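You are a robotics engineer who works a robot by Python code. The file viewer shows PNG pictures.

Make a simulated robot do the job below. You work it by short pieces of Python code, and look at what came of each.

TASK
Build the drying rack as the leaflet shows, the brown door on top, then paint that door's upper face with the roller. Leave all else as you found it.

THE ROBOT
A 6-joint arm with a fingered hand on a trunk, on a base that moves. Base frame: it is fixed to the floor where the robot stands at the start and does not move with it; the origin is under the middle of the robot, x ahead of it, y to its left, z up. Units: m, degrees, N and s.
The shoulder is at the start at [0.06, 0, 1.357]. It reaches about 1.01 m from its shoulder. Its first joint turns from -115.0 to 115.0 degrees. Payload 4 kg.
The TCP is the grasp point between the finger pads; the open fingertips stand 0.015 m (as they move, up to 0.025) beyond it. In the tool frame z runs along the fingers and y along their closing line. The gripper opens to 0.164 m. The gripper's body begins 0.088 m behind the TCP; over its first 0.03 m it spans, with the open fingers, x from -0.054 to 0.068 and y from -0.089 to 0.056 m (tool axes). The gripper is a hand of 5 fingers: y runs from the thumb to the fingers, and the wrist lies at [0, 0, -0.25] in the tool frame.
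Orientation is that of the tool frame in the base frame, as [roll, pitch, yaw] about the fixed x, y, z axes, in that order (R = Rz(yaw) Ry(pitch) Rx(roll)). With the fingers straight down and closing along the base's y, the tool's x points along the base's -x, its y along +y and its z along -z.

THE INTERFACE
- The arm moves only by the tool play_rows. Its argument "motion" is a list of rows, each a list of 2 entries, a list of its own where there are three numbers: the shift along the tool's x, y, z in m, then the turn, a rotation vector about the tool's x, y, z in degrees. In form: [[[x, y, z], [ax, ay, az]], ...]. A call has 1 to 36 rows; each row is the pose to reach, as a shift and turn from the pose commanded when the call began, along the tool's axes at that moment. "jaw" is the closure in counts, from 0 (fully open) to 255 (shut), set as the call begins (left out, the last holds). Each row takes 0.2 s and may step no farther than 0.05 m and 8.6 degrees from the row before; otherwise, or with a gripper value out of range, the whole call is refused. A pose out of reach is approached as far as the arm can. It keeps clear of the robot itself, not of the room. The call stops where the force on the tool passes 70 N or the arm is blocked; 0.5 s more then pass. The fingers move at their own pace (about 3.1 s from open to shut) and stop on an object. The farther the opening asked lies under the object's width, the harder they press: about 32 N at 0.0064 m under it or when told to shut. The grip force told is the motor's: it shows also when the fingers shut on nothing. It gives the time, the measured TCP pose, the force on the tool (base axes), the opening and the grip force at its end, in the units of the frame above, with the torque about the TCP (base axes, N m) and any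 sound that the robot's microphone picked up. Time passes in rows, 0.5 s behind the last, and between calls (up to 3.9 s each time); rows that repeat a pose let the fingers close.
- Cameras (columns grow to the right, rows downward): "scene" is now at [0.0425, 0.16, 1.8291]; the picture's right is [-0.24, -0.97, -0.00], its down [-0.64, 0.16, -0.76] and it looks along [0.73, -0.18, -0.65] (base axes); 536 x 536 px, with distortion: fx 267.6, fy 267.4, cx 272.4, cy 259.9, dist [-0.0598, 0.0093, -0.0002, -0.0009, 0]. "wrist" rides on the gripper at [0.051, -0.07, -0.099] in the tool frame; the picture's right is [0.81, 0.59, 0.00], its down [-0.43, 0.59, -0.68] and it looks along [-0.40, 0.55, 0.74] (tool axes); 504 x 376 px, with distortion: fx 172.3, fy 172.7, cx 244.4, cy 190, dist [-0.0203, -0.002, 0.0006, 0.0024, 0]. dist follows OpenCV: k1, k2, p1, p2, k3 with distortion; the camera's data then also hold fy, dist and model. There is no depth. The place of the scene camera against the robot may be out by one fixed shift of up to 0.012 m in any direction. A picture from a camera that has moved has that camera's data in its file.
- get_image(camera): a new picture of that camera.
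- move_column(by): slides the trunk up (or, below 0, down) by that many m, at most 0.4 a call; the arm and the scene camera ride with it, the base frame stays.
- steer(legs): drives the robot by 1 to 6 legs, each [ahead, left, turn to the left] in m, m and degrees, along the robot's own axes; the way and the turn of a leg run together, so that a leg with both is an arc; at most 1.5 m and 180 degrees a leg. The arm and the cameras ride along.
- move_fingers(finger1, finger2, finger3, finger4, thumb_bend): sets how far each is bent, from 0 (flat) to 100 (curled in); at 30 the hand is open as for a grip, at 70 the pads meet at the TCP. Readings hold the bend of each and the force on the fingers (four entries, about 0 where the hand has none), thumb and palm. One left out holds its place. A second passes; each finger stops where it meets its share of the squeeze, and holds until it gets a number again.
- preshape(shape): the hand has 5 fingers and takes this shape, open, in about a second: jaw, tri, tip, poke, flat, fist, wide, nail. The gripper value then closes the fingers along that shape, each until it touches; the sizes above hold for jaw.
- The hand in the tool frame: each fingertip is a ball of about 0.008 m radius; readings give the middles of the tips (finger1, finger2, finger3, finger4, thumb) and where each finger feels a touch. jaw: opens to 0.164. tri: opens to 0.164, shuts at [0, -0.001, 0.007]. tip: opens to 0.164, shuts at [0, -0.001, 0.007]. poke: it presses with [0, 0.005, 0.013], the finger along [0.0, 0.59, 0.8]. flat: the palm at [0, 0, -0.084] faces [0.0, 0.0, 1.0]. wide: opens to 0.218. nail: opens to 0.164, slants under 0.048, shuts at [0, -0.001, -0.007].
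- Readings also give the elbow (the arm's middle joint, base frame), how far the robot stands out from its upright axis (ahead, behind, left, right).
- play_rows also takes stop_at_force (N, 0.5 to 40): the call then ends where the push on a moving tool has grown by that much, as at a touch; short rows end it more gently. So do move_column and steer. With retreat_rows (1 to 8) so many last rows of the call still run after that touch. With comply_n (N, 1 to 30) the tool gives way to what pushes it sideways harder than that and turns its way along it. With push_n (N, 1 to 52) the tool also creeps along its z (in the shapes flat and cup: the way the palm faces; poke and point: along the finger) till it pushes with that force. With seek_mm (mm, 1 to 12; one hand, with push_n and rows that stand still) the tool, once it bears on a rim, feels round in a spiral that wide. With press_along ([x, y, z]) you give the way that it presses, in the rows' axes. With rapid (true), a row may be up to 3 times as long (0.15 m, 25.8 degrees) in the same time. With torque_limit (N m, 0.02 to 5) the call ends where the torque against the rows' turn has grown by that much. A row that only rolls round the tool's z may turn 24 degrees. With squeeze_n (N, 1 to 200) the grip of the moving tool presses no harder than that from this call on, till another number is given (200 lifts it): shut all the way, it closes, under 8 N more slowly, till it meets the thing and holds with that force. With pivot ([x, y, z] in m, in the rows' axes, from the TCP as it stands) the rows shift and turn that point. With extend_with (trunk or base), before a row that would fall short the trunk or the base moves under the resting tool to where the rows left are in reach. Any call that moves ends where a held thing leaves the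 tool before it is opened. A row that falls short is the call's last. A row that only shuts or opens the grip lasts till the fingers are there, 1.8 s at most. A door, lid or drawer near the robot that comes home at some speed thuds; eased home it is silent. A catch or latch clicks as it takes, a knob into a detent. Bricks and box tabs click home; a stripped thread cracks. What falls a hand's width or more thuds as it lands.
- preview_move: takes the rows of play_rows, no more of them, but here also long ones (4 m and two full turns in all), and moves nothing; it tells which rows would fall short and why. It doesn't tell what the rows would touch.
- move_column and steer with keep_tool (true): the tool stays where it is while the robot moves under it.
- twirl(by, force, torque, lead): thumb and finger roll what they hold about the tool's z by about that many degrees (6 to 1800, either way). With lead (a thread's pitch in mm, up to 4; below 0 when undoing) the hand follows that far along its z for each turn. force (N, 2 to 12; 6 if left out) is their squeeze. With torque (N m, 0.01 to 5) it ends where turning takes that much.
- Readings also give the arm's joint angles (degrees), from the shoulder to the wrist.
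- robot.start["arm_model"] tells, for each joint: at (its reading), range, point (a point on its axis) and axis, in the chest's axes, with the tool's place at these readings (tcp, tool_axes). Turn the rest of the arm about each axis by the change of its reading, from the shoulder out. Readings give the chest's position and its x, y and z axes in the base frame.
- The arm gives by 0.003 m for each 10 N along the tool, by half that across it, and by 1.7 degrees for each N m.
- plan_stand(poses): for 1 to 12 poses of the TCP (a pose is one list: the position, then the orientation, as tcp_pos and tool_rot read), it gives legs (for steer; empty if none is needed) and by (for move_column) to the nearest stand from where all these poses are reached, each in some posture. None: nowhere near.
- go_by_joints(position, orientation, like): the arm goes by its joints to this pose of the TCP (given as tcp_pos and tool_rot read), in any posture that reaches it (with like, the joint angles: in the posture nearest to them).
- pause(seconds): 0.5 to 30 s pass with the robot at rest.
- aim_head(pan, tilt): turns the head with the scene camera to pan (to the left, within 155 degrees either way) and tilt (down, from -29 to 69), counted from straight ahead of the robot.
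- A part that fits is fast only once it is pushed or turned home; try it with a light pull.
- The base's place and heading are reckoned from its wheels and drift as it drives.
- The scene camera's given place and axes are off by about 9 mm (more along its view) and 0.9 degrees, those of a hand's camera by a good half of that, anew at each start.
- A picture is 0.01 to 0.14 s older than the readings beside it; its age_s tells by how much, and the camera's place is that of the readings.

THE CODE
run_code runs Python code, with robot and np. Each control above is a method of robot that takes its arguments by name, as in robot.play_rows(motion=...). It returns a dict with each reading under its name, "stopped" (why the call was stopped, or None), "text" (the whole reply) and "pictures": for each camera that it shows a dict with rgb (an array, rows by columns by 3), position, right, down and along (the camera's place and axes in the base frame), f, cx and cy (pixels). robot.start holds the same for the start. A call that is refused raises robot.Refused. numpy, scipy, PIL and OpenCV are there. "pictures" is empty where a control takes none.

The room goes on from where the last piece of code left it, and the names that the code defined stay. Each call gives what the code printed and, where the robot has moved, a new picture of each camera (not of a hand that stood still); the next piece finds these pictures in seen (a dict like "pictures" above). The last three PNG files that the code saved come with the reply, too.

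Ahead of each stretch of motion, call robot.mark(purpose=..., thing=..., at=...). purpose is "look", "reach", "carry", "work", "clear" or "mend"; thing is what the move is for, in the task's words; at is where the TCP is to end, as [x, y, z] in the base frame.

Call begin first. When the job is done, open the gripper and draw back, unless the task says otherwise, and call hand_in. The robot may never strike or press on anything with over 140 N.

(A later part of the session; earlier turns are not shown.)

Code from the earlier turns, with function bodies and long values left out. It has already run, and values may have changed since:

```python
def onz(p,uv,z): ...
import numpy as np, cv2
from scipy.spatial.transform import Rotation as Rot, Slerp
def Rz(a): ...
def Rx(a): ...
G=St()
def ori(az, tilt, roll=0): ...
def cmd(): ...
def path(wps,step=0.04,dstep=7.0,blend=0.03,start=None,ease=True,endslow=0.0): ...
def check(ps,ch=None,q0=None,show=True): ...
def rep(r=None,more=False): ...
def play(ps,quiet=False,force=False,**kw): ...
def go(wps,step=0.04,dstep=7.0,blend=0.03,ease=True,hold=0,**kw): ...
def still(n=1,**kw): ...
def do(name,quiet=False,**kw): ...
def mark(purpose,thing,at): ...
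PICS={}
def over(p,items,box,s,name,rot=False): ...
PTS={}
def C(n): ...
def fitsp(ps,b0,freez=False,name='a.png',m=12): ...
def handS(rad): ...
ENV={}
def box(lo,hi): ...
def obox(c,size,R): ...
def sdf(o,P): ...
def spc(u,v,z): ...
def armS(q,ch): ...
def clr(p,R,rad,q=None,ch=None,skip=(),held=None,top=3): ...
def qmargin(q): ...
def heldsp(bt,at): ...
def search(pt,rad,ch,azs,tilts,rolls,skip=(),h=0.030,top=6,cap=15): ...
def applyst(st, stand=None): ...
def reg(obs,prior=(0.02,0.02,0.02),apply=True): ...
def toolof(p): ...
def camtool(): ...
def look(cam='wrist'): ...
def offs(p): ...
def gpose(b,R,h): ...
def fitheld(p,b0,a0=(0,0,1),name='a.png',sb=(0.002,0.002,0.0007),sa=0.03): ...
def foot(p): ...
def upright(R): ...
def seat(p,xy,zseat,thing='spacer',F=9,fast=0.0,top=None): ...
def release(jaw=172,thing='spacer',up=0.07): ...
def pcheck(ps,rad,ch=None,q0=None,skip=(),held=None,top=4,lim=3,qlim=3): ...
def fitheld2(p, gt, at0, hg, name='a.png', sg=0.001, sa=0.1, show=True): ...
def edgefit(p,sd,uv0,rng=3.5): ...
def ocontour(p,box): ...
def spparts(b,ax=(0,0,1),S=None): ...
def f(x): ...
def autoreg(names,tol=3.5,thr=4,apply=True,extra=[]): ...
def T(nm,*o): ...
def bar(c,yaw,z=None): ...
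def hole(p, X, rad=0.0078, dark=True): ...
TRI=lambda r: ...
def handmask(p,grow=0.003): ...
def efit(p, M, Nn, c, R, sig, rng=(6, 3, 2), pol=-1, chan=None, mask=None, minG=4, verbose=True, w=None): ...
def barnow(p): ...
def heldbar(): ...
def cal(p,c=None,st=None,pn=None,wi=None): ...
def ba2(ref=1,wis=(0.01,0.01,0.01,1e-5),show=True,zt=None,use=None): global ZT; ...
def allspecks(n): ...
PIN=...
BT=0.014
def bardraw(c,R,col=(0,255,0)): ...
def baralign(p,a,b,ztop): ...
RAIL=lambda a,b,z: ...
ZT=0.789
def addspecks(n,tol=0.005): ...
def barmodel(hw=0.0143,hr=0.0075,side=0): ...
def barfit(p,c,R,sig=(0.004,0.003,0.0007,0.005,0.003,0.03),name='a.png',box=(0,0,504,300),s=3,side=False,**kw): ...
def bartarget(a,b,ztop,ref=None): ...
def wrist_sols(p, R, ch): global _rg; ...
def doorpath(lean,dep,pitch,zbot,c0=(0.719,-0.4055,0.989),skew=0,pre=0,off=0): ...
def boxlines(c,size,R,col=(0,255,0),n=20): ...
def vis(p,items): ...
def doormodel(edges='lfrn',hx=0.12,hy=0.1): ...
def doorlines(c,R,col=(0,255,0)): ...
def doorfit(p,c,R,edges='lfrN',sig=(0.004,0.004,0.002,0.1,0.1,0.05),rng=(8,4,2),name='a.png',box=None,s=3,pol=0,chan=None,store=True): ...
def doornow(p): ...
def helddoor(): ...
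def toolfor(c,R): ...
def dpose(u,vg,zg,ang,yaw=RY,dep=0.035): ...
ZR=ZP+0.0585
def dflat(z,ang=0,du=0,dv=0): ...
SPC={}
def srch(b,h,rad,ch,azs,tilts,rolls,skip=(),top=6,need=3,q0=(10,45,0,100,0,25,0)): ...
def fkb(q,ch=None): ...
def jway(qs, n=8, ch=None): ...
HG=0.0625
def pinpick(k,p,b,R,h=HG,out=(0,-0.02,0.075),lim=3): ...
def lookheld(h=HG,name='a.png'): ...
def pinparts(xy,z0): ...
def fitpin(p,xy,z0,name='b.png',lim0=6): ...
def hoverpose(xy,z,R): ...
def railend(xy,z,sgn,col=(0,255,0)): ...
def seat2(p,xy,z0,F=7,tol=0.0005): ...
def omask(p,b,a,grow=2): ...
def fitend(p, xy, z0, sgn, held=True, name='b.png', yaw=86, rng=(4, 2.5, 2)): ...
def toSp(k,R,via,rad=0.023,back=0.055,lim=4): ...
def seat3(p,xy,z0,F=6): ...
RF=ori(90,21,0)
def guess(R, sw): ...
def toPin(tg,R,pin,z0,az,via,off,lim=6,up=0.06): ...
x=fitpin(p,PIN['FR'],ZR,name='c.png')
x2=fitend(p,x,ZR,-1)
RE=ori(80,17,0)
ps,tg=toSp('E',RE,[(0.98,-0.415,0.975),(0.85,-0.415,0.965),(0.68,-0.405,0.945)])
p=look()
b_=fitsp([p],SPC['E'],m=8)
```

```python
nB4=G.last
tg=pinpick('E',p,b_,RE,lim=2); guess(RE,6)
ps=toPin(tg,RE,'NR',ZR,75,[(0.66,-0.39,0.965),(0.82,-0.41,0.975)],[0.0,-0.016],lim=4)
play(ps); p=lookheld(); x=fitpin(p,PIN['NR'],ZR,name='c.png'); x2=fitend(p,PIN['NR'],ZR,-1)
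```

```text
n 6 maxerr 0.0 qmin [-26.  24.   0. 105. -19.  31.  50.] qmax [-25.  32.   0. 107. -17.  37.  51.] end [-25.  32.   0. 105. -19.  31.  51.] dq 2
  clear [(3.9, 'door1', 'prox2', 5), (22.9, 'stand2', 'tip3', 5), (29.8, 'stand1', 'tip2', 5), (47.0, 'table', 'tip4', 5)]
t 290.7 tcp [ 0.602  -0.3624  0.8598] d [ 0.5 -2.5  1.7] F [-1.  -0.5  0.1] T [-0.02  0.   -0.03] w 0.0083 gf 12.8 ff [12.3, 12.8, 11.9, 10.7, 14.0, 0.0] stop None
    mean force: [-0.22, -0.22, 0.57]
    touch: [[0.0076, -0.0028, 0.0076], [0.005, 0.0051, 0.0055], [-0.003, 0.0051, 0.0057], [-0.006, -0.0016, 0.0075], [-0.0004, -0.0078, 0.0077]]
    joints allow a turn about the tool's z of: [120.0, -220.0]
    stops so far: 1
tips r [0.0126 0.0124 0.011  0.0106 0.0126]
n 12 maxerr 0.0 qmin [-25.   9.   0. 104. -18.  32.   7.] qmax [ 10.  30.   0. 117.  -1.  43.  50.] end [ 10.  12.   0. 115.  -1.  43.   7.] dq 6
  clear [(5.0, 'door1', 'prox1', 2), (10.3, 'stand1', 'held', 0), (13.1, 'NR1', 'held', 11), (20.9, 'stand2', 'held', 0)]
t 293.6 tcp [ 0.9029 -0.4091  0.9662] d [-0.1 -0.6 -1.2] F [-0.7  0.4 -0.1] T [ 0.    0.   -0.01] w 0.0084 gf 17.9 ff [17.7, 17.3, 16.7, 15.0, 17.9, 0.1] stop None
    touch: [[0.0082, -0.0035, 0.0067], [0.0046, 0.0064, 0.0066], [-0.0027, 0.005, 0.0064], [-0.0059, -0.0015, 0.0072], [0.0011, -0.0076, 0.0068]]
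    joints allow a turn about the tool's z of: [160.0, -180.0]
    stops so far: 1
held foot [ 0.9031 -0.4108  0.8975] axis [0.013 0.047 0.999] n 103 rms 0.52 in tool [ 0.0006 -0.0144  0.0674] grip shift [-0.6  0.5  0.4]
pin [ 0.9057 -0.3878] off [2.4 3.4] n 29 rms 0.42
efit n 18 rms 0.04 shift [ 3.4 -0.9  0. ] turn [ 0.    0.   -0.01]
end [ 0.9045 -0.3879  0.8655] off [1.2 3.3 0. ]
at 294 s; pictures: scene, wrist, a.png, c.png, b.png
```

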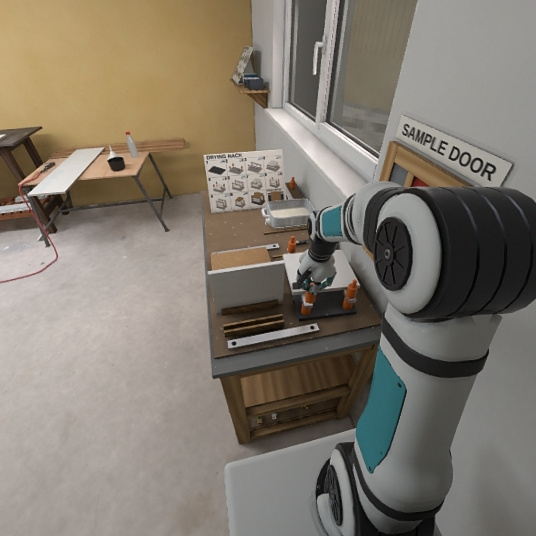

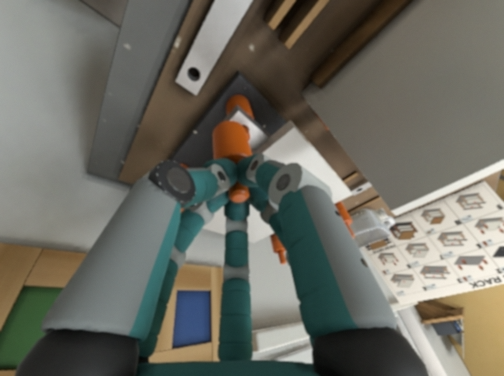

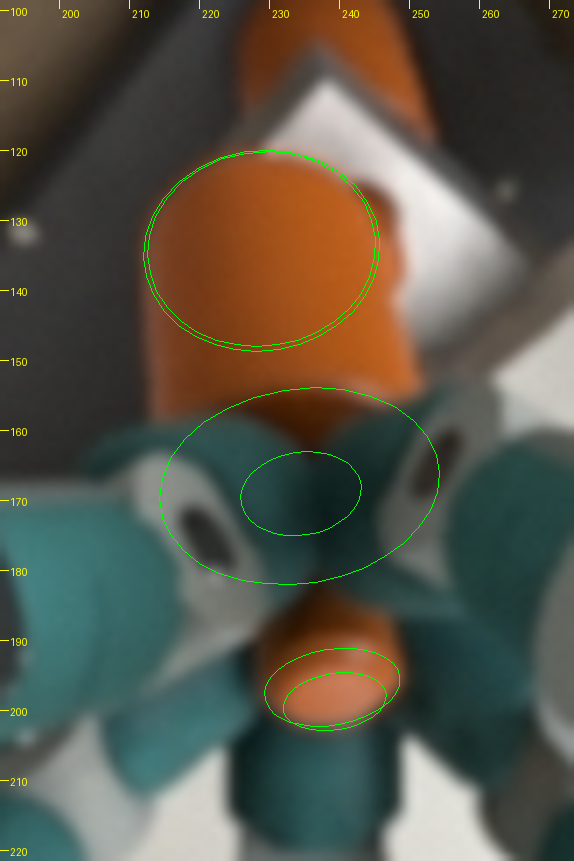

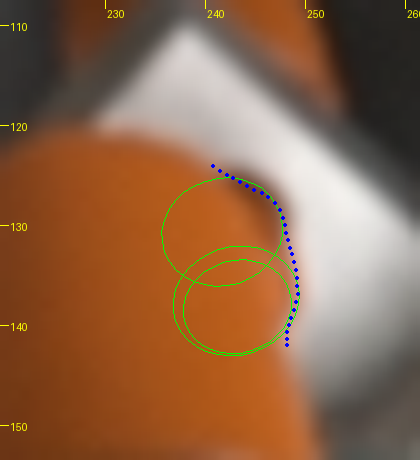

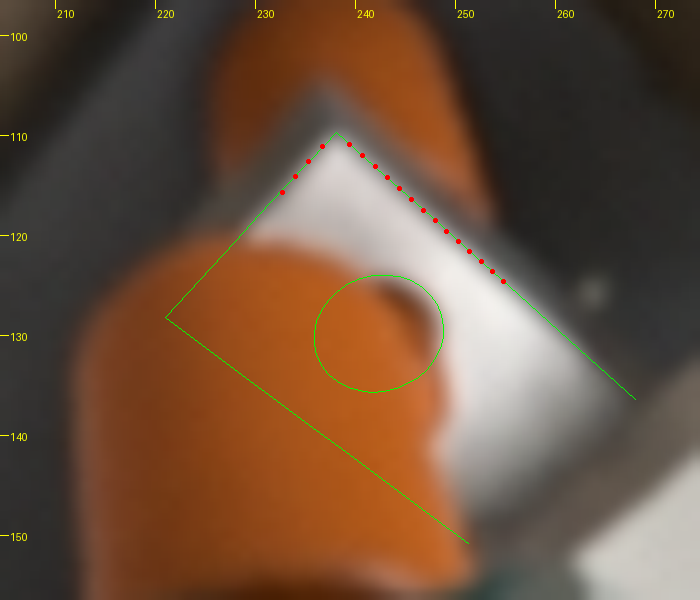

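```python
p=seat3(p,x2*0.7+x*0.3,ZR)
b_,a_=fitheld2(p,G.gt,G.at,HG)
pb=C(nB4); cb,Rb=efit(pb,*barmodel(),np.array([0.777,-0.456,ZT+BT]),np.eye(3),(0.006,0.006,0.0003,0.002,0.002,0.04),mask=handmask(pb)); print(cb,np.degrees(np.arctan2(Rb[1,0],Rb[0,0])))
over(pb,vis(pb,bardraw(cb,Rb)+boxlines([0.72,-0.4042,(ZT+0.822)/2],[0.2,0.0325,0.822-ZT],np.eye(3),(0,255,255))),(40,40,240,240),5,'b.png')
```

```text
foot [ 0.9046 -0.388   0.8679] over seat 2.4 mm F [-0.5  0.4  1.9] True
held foot [ 0.9048 -0.3879  0.8676] axis [-0.007  0.001  1.   ] n 114 rms 0.45 in tool [ 0.0004 -0.0143  0.0677] grip shift [-0.7  0.4  0.1]
efit n 97 rms 0.62 shift [-3.1 -4.4  0. ] turn [-0.   -0.    0.32]
[ 0.7739 -0.4604  0.803 ] 0.31530842467766523
at 297 s; pictures: scene, wrist, a.png, b.png
```

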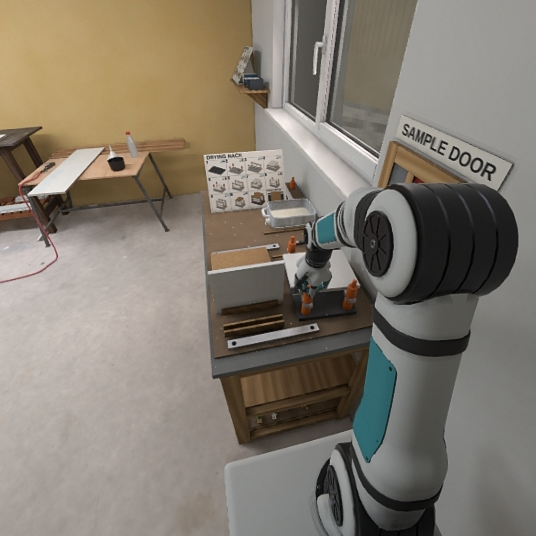

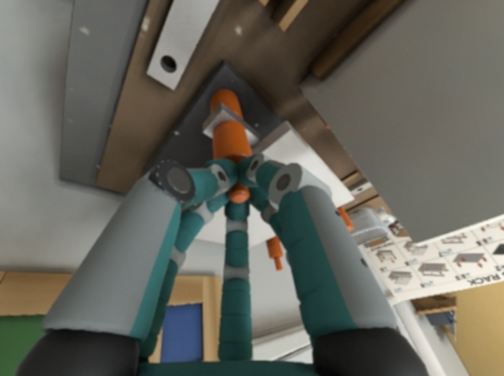

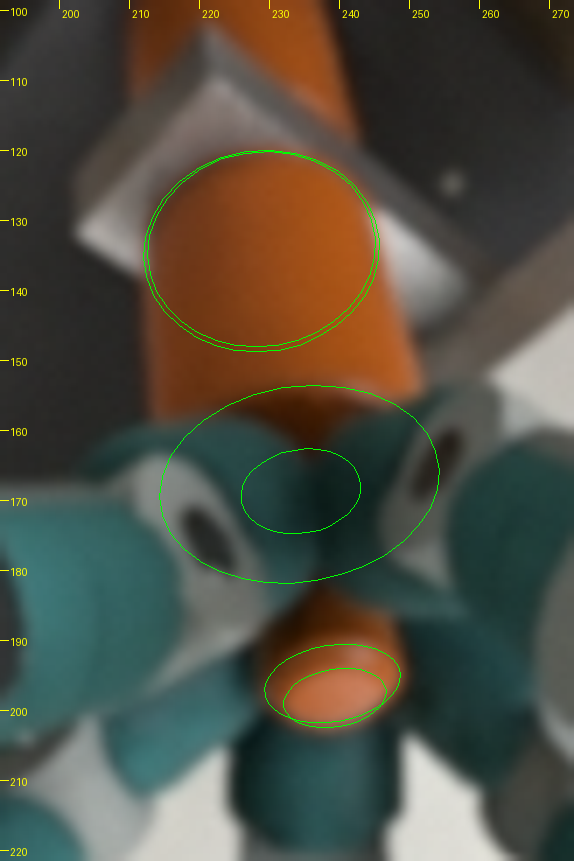

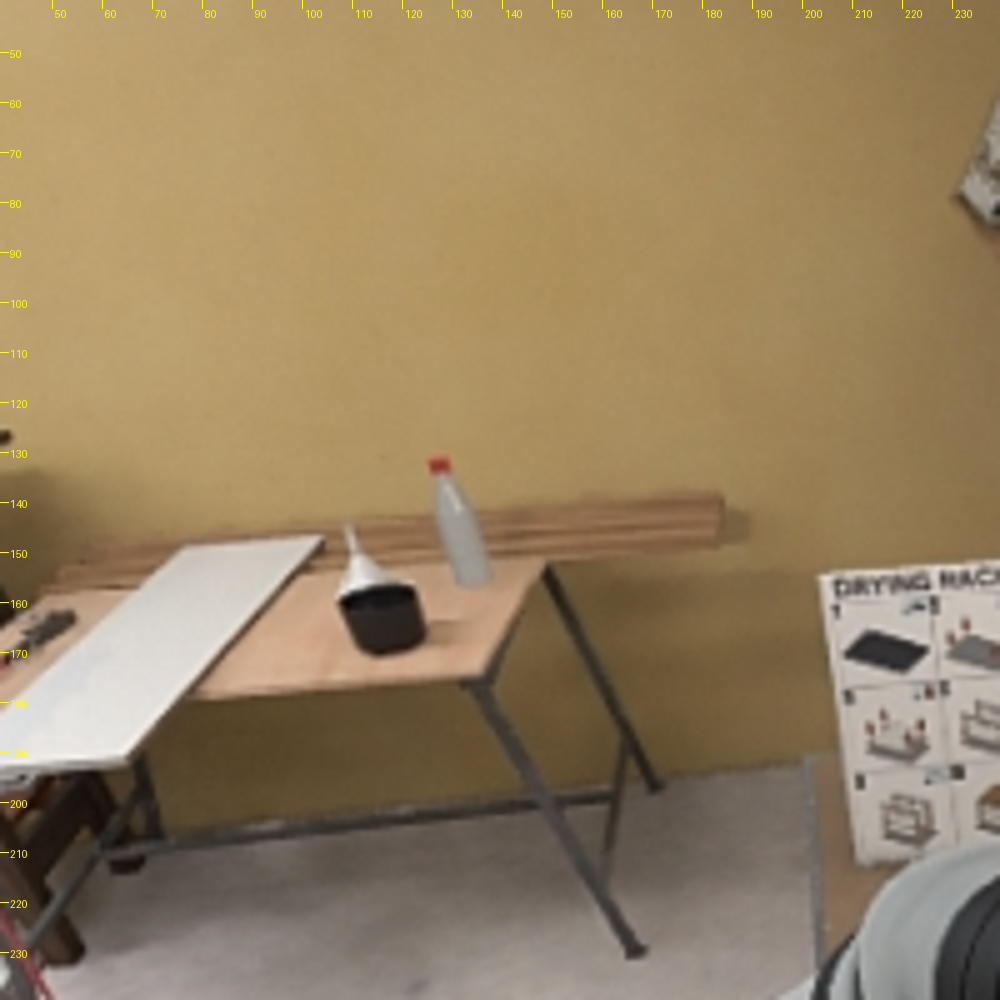

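```python
ENV['NR2']=spc(0.9035,-0.39,ZR)
wn=[n for n in PICS if n[0]=='W'][-16:]; print([(n,PICS[n]['tcp'].round(3).tolist()) for n in wn])
ims=[]
for n in wn:
    pb=C(n)
    if pb['tcp'][0]<0.8 and pb['tcp'][2]<0.93:
        cb,Rb=efit(pb,*barmodel(),np.array([0.777,-0.456,ZT+BT]),np.eye(3),(0.006,0.006,0.0003,0.002,0.002,0.04),mask=handmask(pb)); print(n,cb.round(4),np.degrees(np.arctan2(Rb[1,0],Rb[0,0])).round(2))
        it=bardraw(cb,Rb)+boxlines([0.72,-0.4042,(ZT+0.822)/2],[0.2,0.0325,0.822-ZT],np.eye(3),(0,255,255))+[(np.c_[np.linspace(0.58,1,40),np.full(40,-0.489),np.full(40,ZT)],(255,255,0))]
        ims.append(over(pb,vis(pb,it),(0,0,270,240),4,None))
ims[-1].save('a.png'); ims[-2].save('b.png'); ims[0].save('c.png')
```

```text
[('W94', [0.829, -0.369, 0.972]), ('W95', [0.922, -0.14, 0.973]), ('W96', [0.922, -0.129, 0.955]), ('W97', [0.923, -0.127, 0.951]), ('W98', [0.922, -0.13, 0.939]), ('W99', [0.92, -0.131, 0.937]), ('W100', [0.766, -0.386, 0.916]), ('W102', [0.794, -0.383, 0.973]), ('W103', [1.066, -0.16, 0.966]), ('W104', [1.068, -0.138, 0.935]), ('W105', [0.658, -0.389, 0.919]), ('W107', [1.039, -0.412, 0.967]), ('W108', [1.055, -0.4, 0.935]), ('W109', [0.597, -0.383, 0.92]), ('W111', [0.903, -0.409, 0.966]), ('W112', [0.904, -0.389, 0.936])]
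efit n 114 rms 0.25 shift [ 3.3  1.5 -3.1] turn [-0.02  0.02  0.99]
W100 [ 0.7803 -0.4545  0.7999] 0.99
efit n 194 rms 0.31 shift [ 0.1  1.7 -0.3] turn [-0.02 -0.17  0.95]
W105 [ 0.7771 -0.4543  0.8027] 0.95
efit n 155 rms 0.24 shift [0.4 2.4 0.1] turn [ 0.   -0.18  1.  ]
W109 [ 0.7774 -0.4536  0.8031] 1.0
at 297 s; pictures: a.png, b.png, c.png
```

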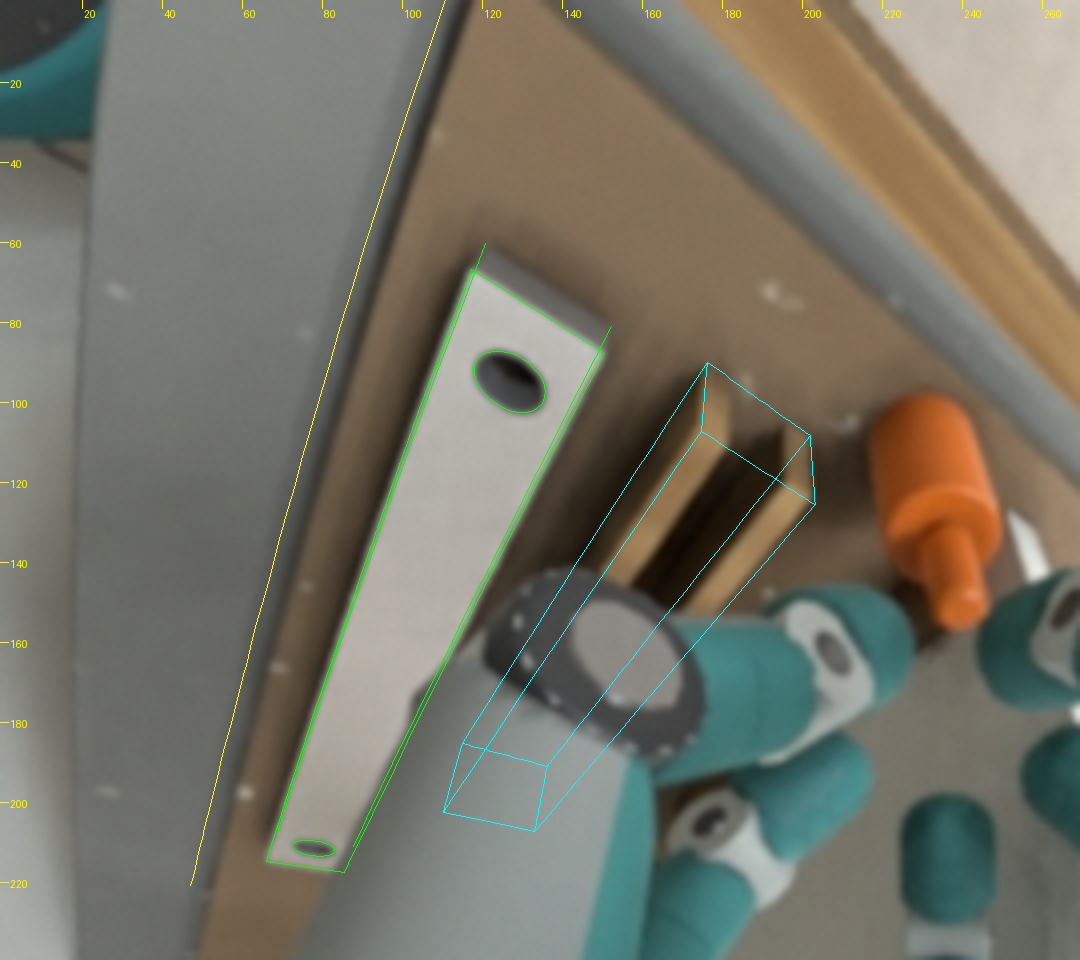

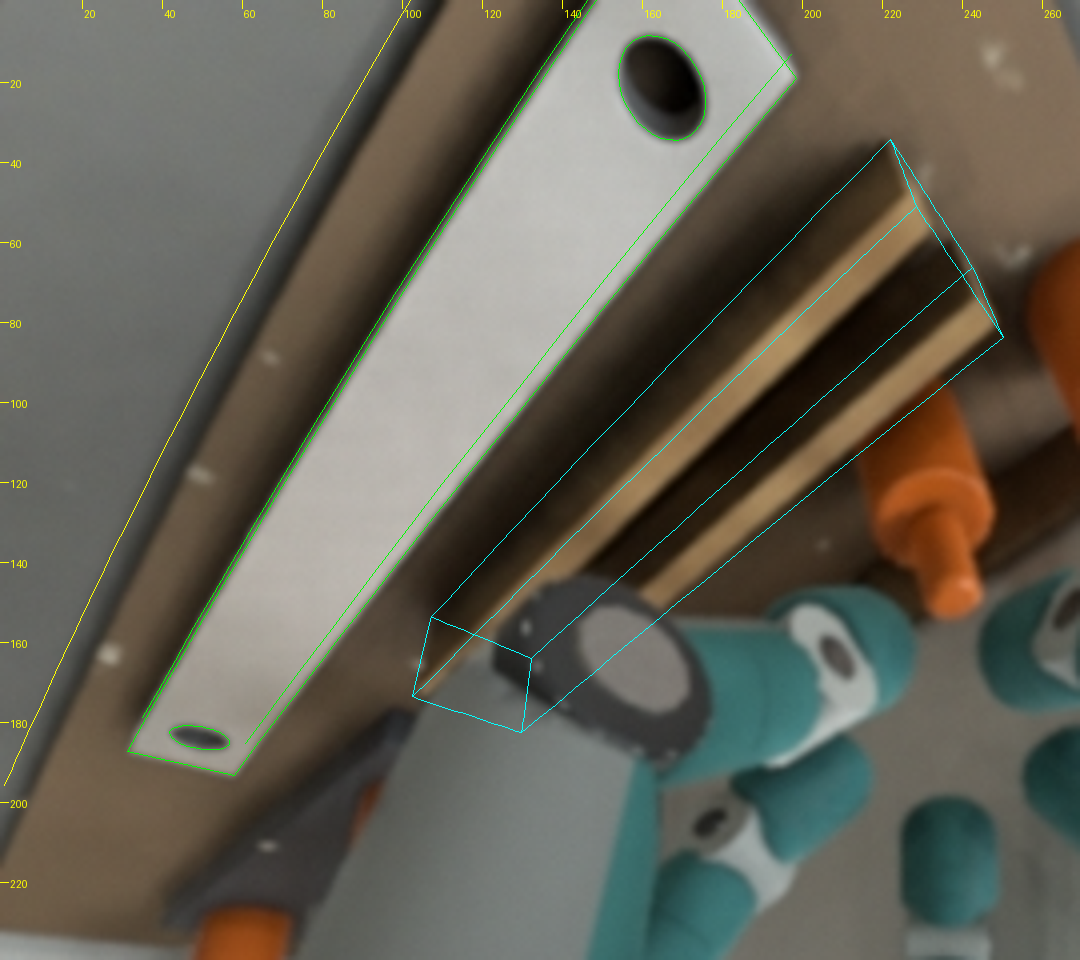

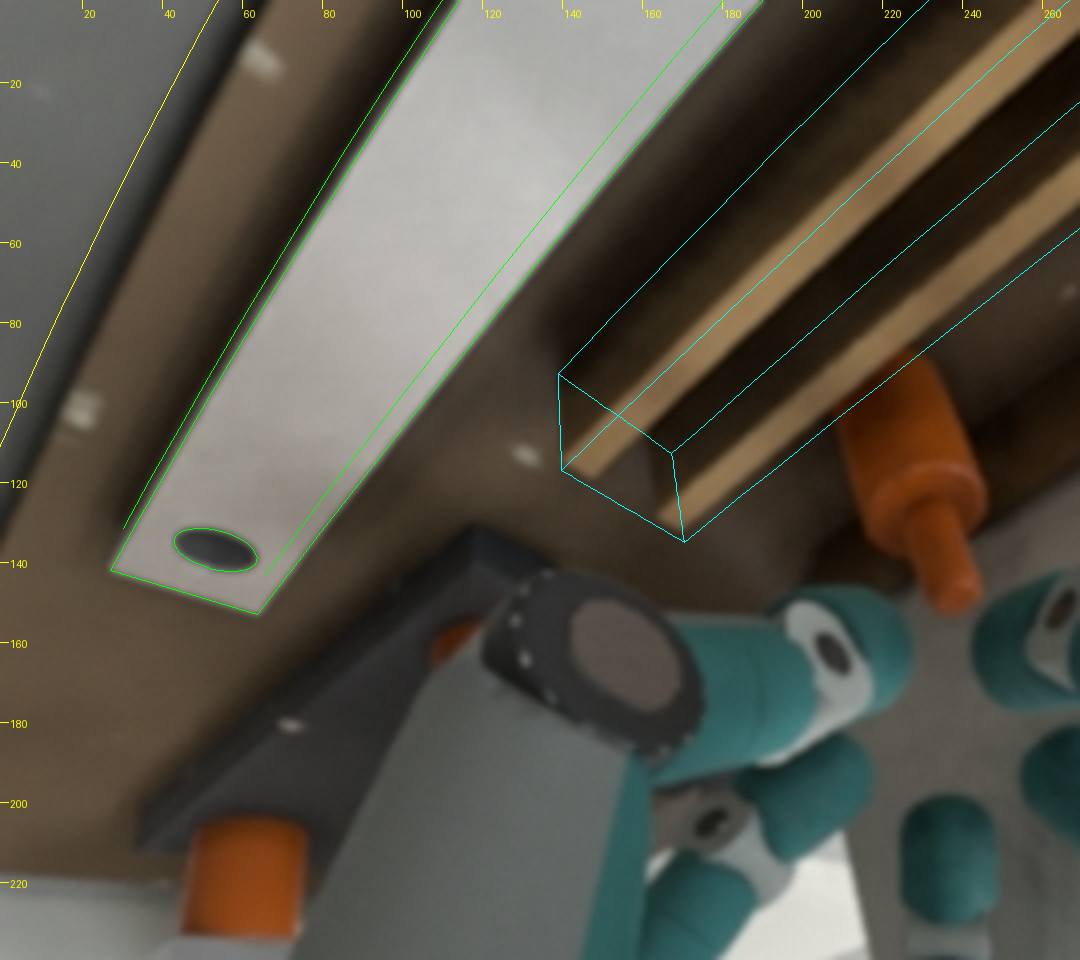

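```python
ENV['stand2']=box([0.62,-0.4205,ZT],[0.82,-0.389,0.82]); ENV['b4']=obox([0.7775,-0.454,ZT+BT/2],[0.3,0.028,BT],Rz(1))
Rv=ori(91,0,0); t,Rr=cmd(); hv=np.array([0.7785,-0.505,ZT+0.075])
ps1=path([(t+[0,0,0.02]-Rr[:,2]*0.012,Rr),(t+[-0.04,-0.05,0.035],Rr),(np.array([0.79,-0.50,0.925]),Rv),(hv,Rv)],step=0.035,blend=0.02)
print([clr(*x,min(0.09,0.024+0.0053*(i+1)),top=1)[0] for i,x in enumerate(ps1)]); check(ps1); print(clr(hv,Rv,[0.117,0.09,0.09,0.117,0.09]))
mark('clear','spacer',t+[0,0,0.03]); still(2,jaw=205,quiet=True)
mark('reach','rail',hv-[0,0,0.0575]); play(ps1,jaw=0,quiet=True)
do('preshape',shape='tri')
p=look(); pS=look('scene')
cb,Rb=barfit(p,[0.7775,-0.454,ZT+BT],Rz(1))
```

```text
[(14.0, 'NR2', 'tip4'), (26.1, 'NR2', 'tip3'), (24.9, 'NR2', 'tip2'), (25.1, 'NR2', 'tip2'), (29.4, 'NR2', 'tip2'), (47.3, 'NR2', 'tip2'), (62.6, 'NR2', 'tip2'), (66.1, 'railN1', 'tip2'), (43.8, 'stand2', 'tip2'), (33.7, 'stand2', 'tip2')]
n 10 maxerr 0.0 qmin [ -5.   5.   0. 115.  -3.  37.   4.] qmax [ 10.  15.   0. 128.   0.  45.  12.] end [ -5.  15.   0. 128.   0.  37.   5.] dq 4
[(30.6, 'stand2', 'tip1'), (47.6, 'b4', 'tip1'), (47.8, 'railN1', 'tip2')]
t 302.2 tcp [ 0.7773 -0.505   0.8648] d [-1.2  0.   0.8] F [-0.6  0.3  0. ] T [ 0.02 -0.   -0.02] w 0.1638 gf 0.0 ff [0.0, 0.0, 0.1, 0.0, 0.0, 0.1] stop None
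    bend: [7.0, 30.0, 30.0, 0.0, 29.0]
    fingertips: [[0.1098, -0.0366, -0.0083], [0.0532, 0.0731, 0.0066], [-0.0528, 0.0729, 0.0073], [-0.1111, -0.0359, -0.0086], [-0.0004, -0.0903, 0.0068]]
    joint angles: [-5.2, 14.8, 0.0, 128.3, -0.3, 36.9, 5.6]
    robot x, y, heading: [0.9273, -0.8544, 96.0]
    chest position: [0.9261, -0.8565, 1.0838]
    stops so far: 1
efit n 166 rms 0.29 shift [ 0.9 -0.9 -0.1] turn [0.1  0.04 0.05]
rail [ 0.7785 -0.4549  0.8029] yaw 1.05 slope -0.001 roll 0.002 in tool [-0.0001  0.0503  0.0615]
at 302 s; pictures: scene, wrist, a.png
```

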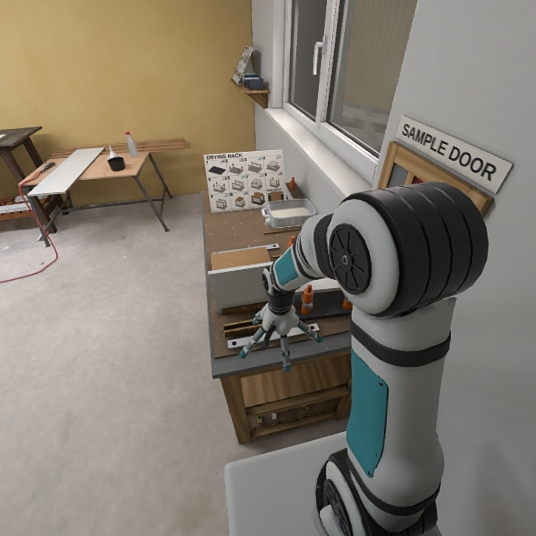

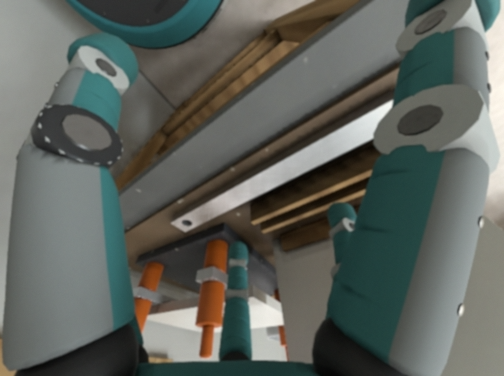

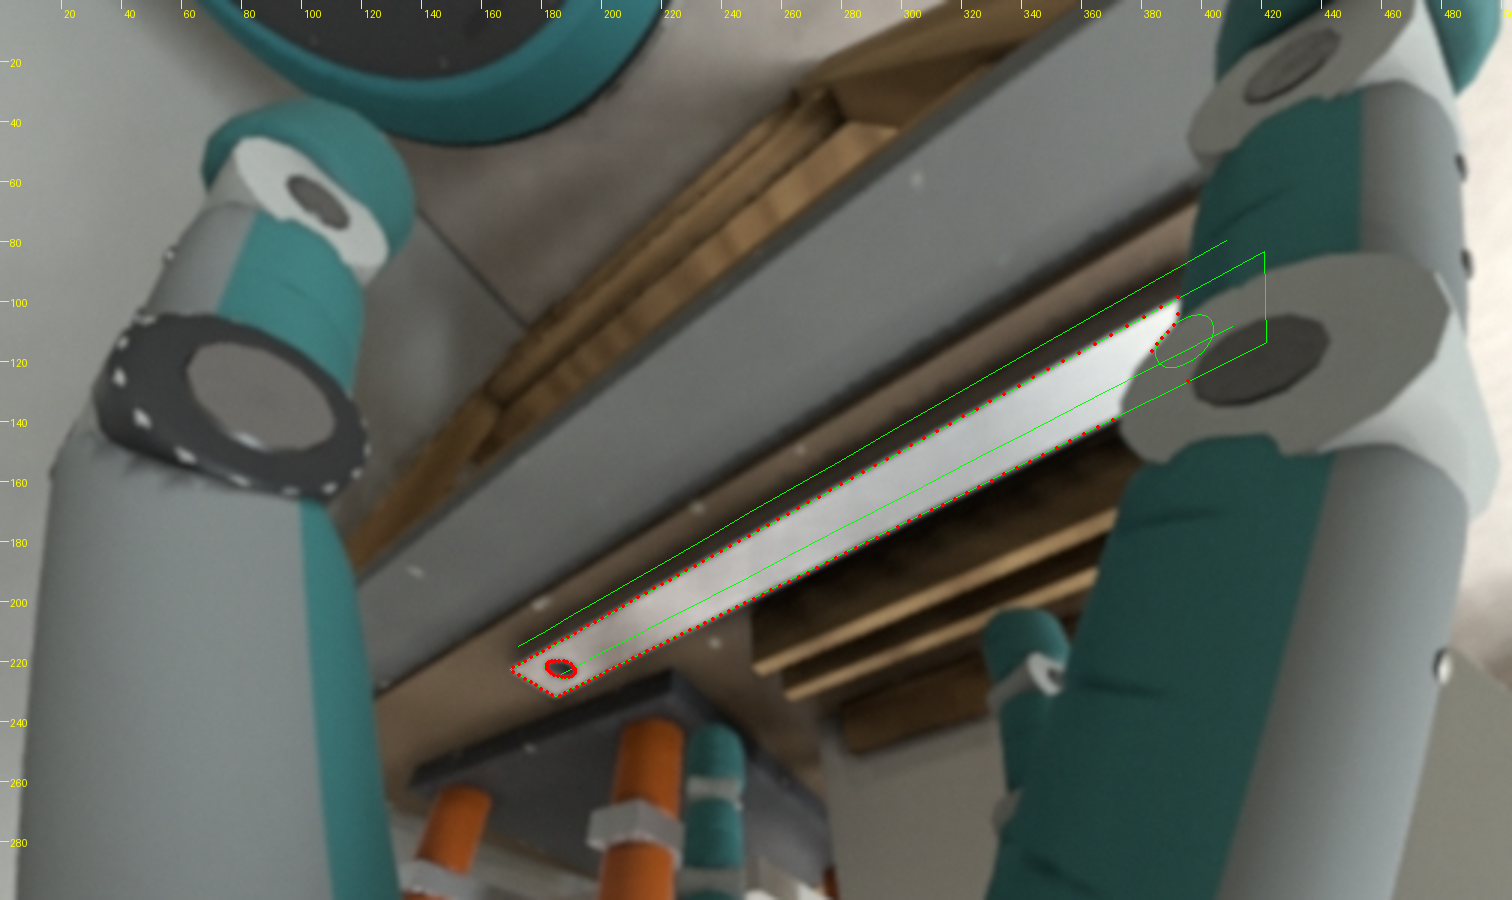

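```python
t,Rr=cmd(); t0=t+[0,-0.0003,-0.058]
go([(t0+[0,0,0.03],Rr)],step=0.02,quiet=True)
r=go([(t0,Rr)],step=0.005,ease=False,stop_at_force=4)
assert not r['stopped']
mark('work','rail',t0+[0,0.031,0])
ps=[(t0+[0,0.008*min(1,(i+1)/5),0],Rr) for i in range(6)]
play(ps,jaw=95); rep(more=True)
p=look(); cb,Rb=barfit(p,[0.7785,-0.471,ZT+BT],Rz(1),sig=(0.003,0.008,0.0007,0.005,0.003,0.05),rng=(10,5,3,2))
```

```text
t 304.7 tcp [ 0.7772 -0.5055  0.8048] d [-1.3 -0.2 -1.2] F [-0.   0.6  0.3] T [ 0.03 -0.01  0.04] w 0.1638 gf 0.1 ff [0.0, 0.1, 0.2, 0.1, 0.0, 0.0] stop None
    touch: [-, -, [-0.0513, 0.0655, 0.0039], -, -]
    joints allow a turn about the tool's z of: [160.0, -170.0]
    stops so far: 1
t 306.4 tcp [ 0.7774 -0.4973  0.8051] d [-1.1  0.  -0.9] F [-0.   1.1 -0.5] T [-0.   -0.03 -0.02] w 0.1012 gf 17.3 ff [0.0, 0.2, 0.2, 0.1, 0.0, 0.1] stop None
    joints allow a turn about the tool's z of: [160.0, -170.0]
    stops so far: 1
t 306.4 tcp [ 0.7774 -0.4973  0.8051] d [-1.1  0.  -0.9] F [-0.   1.1 -0.5] T [-0.   -0.03 -0.02] w 0.1012 gf 17.3 ff [0.0, 0.2, 0.2, 0.1, 0.0, 0.1] stop None
    bend: [8.0, 47.0, 47.0, 0.0, 44.0]
    fingertips: [[0.1101, -0.0348, -0.0085], [0.0318, 0.0442, 0.0059], [-0.0326, 0.0445, 0.0065], [-0.1112, -0.0361, -0.0082], [-0.0004, -0.0599, 0.0068]]
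    joint angles: [-5.2, 23.9, 0.0, 127.1, -0.4, 29.0, 5.7]
    joints allow a turn about the tool's z of: [160.0, -170.0]
    robot x, y, heading: [0.9273, -0.8544, 96.0]
    chest position: [0.926, -0.8563, 1.0838]
    stops so far: 1
efit n 132 rms 0.27 shift [ 1.4 -5.4 -0.1] turn [-0.01 -0.   -0.67]
rail [ 0.78   -0.4764  0.8029] yaw 0.33 slope 0.000 roll -0.000 in tool [-0.003   0.0211  0.0038]
at 307 s; pictures: scene, wrist, a.png
```

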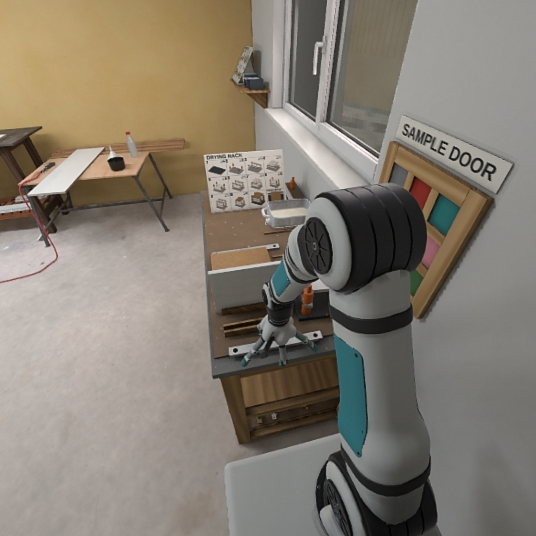

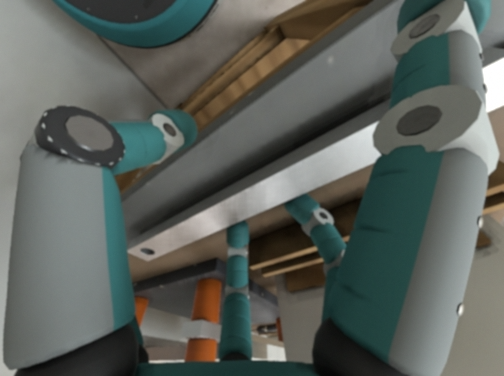

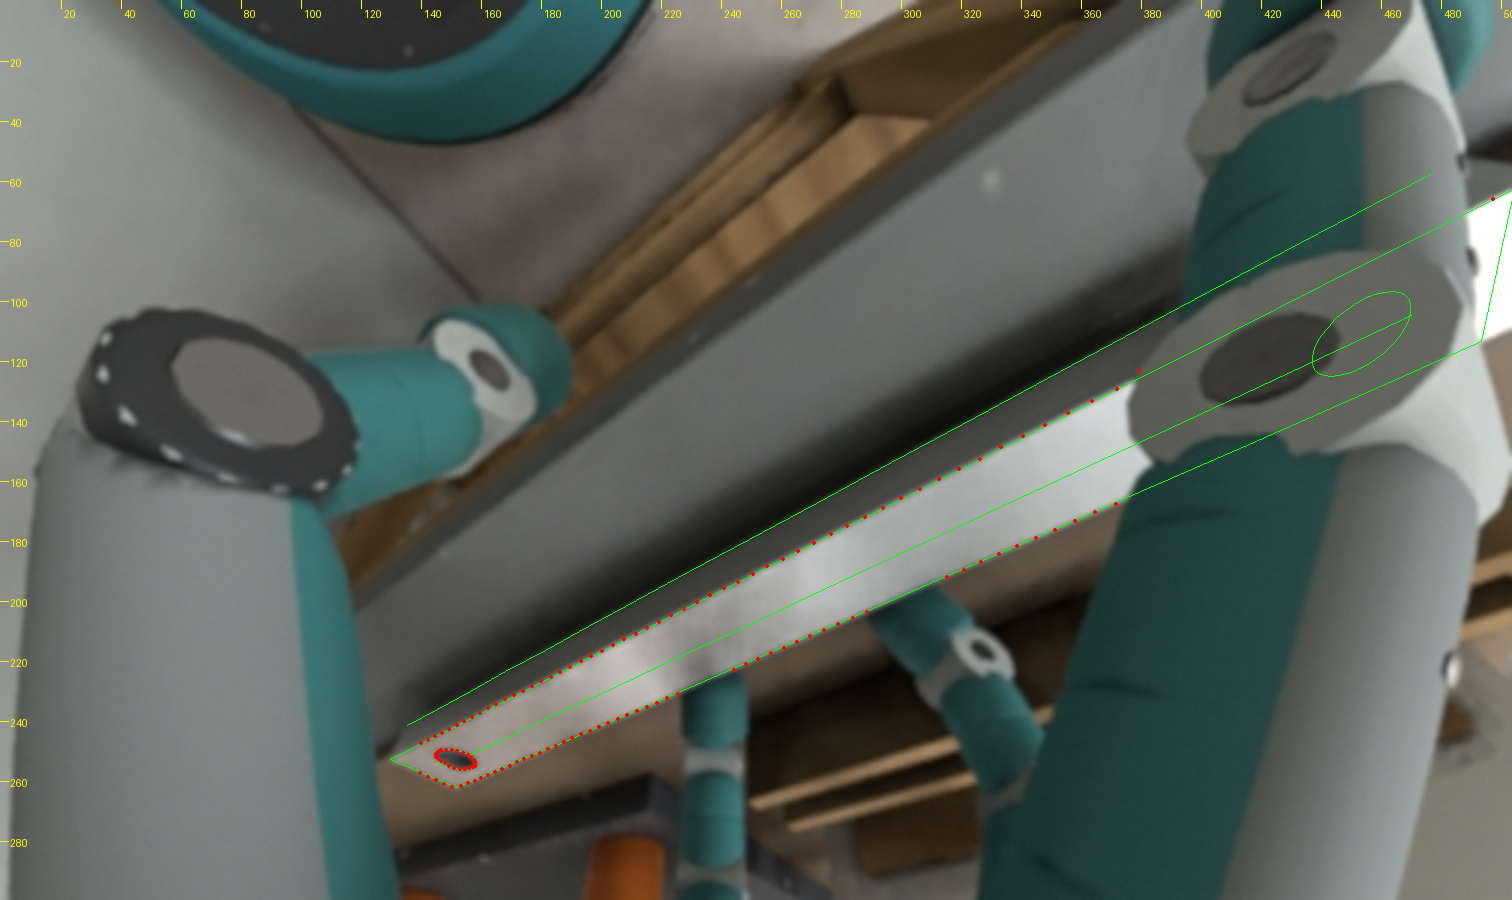

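```python
t,Rr=cmd()
ps=[(t+np.array([0.001,0.0225,0.0005])*min(1,(i+1)/4),Rr) for i in range(5)]
play(ps,jaw=180,quiet=True); print(np.array(G.r['fingertips']).round(4).tolist())
still(4,jaw=255,squeeze_n=25); rep(more=True)
p=look(); cb,Rb=barfit(p,[0.78,-0.4775,ZT+BT],Rz(0.6),sig=(0.003,0.006,0.001,0.02,0.01,0.05),rng=(8,5,3,2),side=True)
```

```text
[[0.1121, -0.0379, -0.0099], [0.0178, 0.0255, 0.0057], [-0.0184, 0.025, 0.0062], [-0.1118, -0.0357, -0.0098], [-0.0004, -0.0285, 0.0059]]
t 311.0 tcp [ 0.7783 -0.4767  0.8082] d [-1.2 -1.9  1.7] F [-0.6 -2.   4.7] T [-0.18  0.01 -0.01] w 0.0195 gf 5.0 ff [0.1, 0.0, 0.0, 0.0, 6.3, 0.0] stop None
    mean force: [0.17, -0.67, 1.66]
    touch: [-, -, -, -, [0.0012, -0.0271, 0.0149]]
    joints allow a turn about the tool's z of: [160.0, -170.0]
    stops so far: 1
t 311.0 tcp [ 0.7783 -0.4767  0.8082] d [-1.2 -1.9  1.7] F [-0.6 -2.   4.7] T [-0.18  0.01 -0.01] w 0.0195 gf 5.0 ff [0.1, 0.0, 0.0, 0.0, 6.3, 0.0] stop None
    mean force: [0.17, -0.67, 1.66]
    bend: [9.0, 70.0, 70.0, 5.0, 60.0]
    fingertips: [[0.1089, -0.0353, -0.0076], [0.0076, 0.005, 0.0063], [-0.0059, 0.0035, 0.0061], [-0.1098, -0.0359, -0.0079], [-0.0004, -0.0264, 0.0064]]
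    touch: [-, -, -, -, [0.0012, -0.0271, 0.0149]]
    joint angles: [-4.7, 25.8, 0.0, 123.0, -0.4, 31.5, 5.1]
    joints allow a turn about the tool's z of: [160.0, -170.0]
    robot x, y, heading: [0.9274, -0.8544, 96.0]
    chest position: [0.9261, -0.8567, 1.0838]
    stops so far: 1
efit n 7 rms 0.60 shift [-0.4  1.2 -0.2] turn [-1.34 -0.25  0.2 ]
rail [ 0.7796 -0.4763  0.8028] yaw 0.80 slope 0.004 roll -0.023 in tool [-0.0012  0.0014  0.0045]
at 311 s; pictures: scene, wrist, a.png
```

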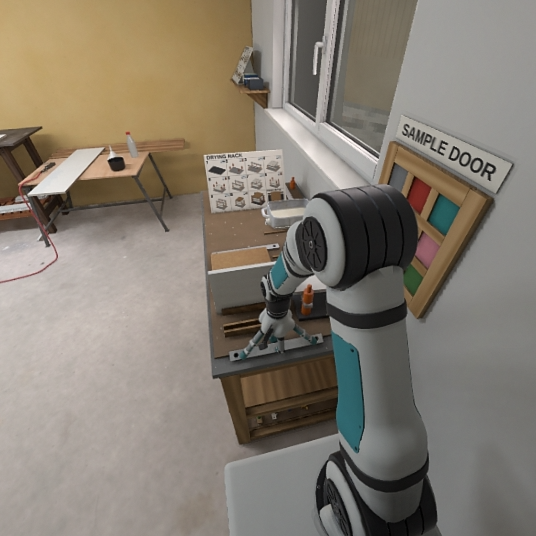

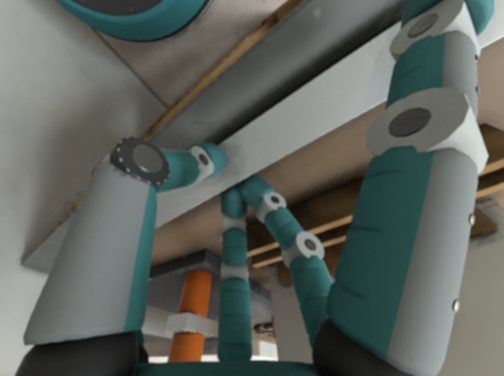

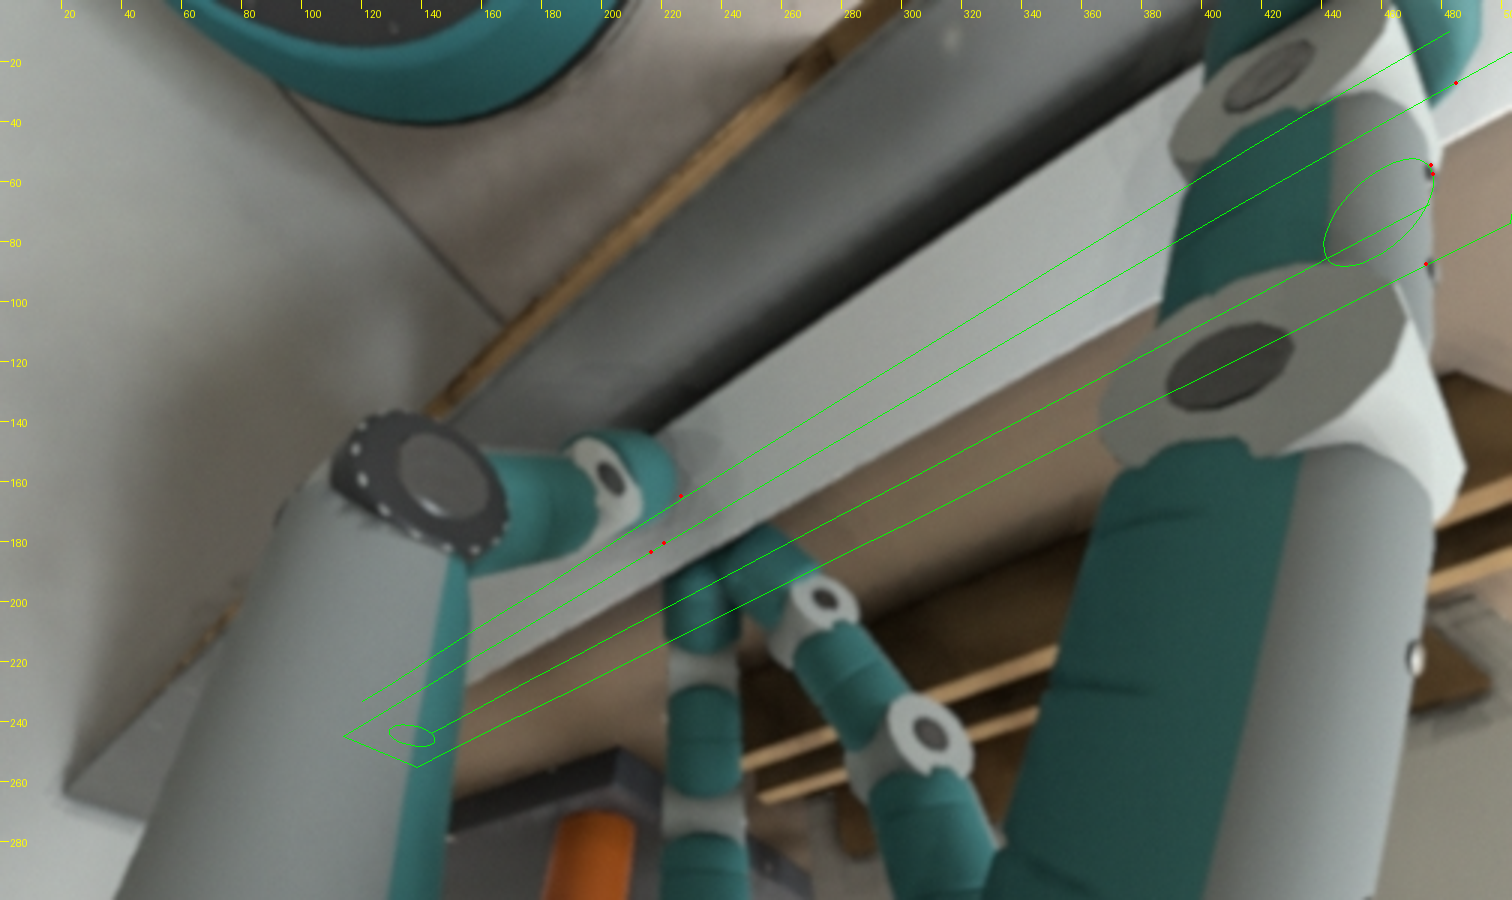

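```python
for roll in (8,14):
    cb,Rb=barfit(p,[0.78,-0.496,ZT+BT-0.002],Rz(0.5)@Rx(roll),sig=(0.003,0.006,0.004,0.15,0.01,0.05),rng=(10,5,3,2))
pS=look('scene'); over(pS,vis(pS,bardraw(cb,Rb)),(215,300,345,380),9,'b.png')
pe=C('W109')
# hardboard edge and bench step from earlier pictures
for n,uvs in (('W109',[(117,0),(100,52),(67,160),(49,232)]),('W105',[(111,0),(70,78),(30,156),(2,208)]),('W100',[(64,0),(30,70),(2,132)])):
    print(n,[onz(C(n),uv,ZT)[0][:2].round(4).tolist() for uv in uvs])
print([ (k,v.round(4).tolist()) for k,v in PTS.items() if v[1]<-0.47 and v[2]<0.8][:20])
```

```text
efit n 69 rms 0.49 shift [-2.4 -0.8  0. ] turn [ 2.62 -0.13  0.1 ]
rail [ 0.7776 -0.4969  0.8009] yaw 0.58 slope 0.003 roll 0.184 in tool [ 0.0011 -0.0191  0.0066]
efit n 66 rms 0.30 shift [-2.8 -2.2  1.2] turn [29.71 -0.16  0.11]
rail [ 0.7772 -0.4984  0.8016] yaw 0.52 slope 0.003 roll 0.691 in tool [ 0.0014 -0.0206  0.0059]
W109 [[0.589, -0.4857], [0.6321, -0.4851], [0.792, -0.4848], [1.0582, -0.4822]]
W105 [[0.6689, -0.4852], [0.7457, -0.4827], [0.8782, -0.4807], [1.0426, -0.4822]]
W100 [[0.796, -0.4853], [0.858, -0.4838], [0.9411, -0.4825]]
[('cBR', [1.1761, -0.5302, 0.7804]), ('cFR', [0.57, -0.5392, 0.7779]), ('tr2', [0.8952, -0.4835, 0.789]), ('tr3', [0.9322, -0.5254, 0.789])]
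at 311 s; pictures: a.png, b.png
```

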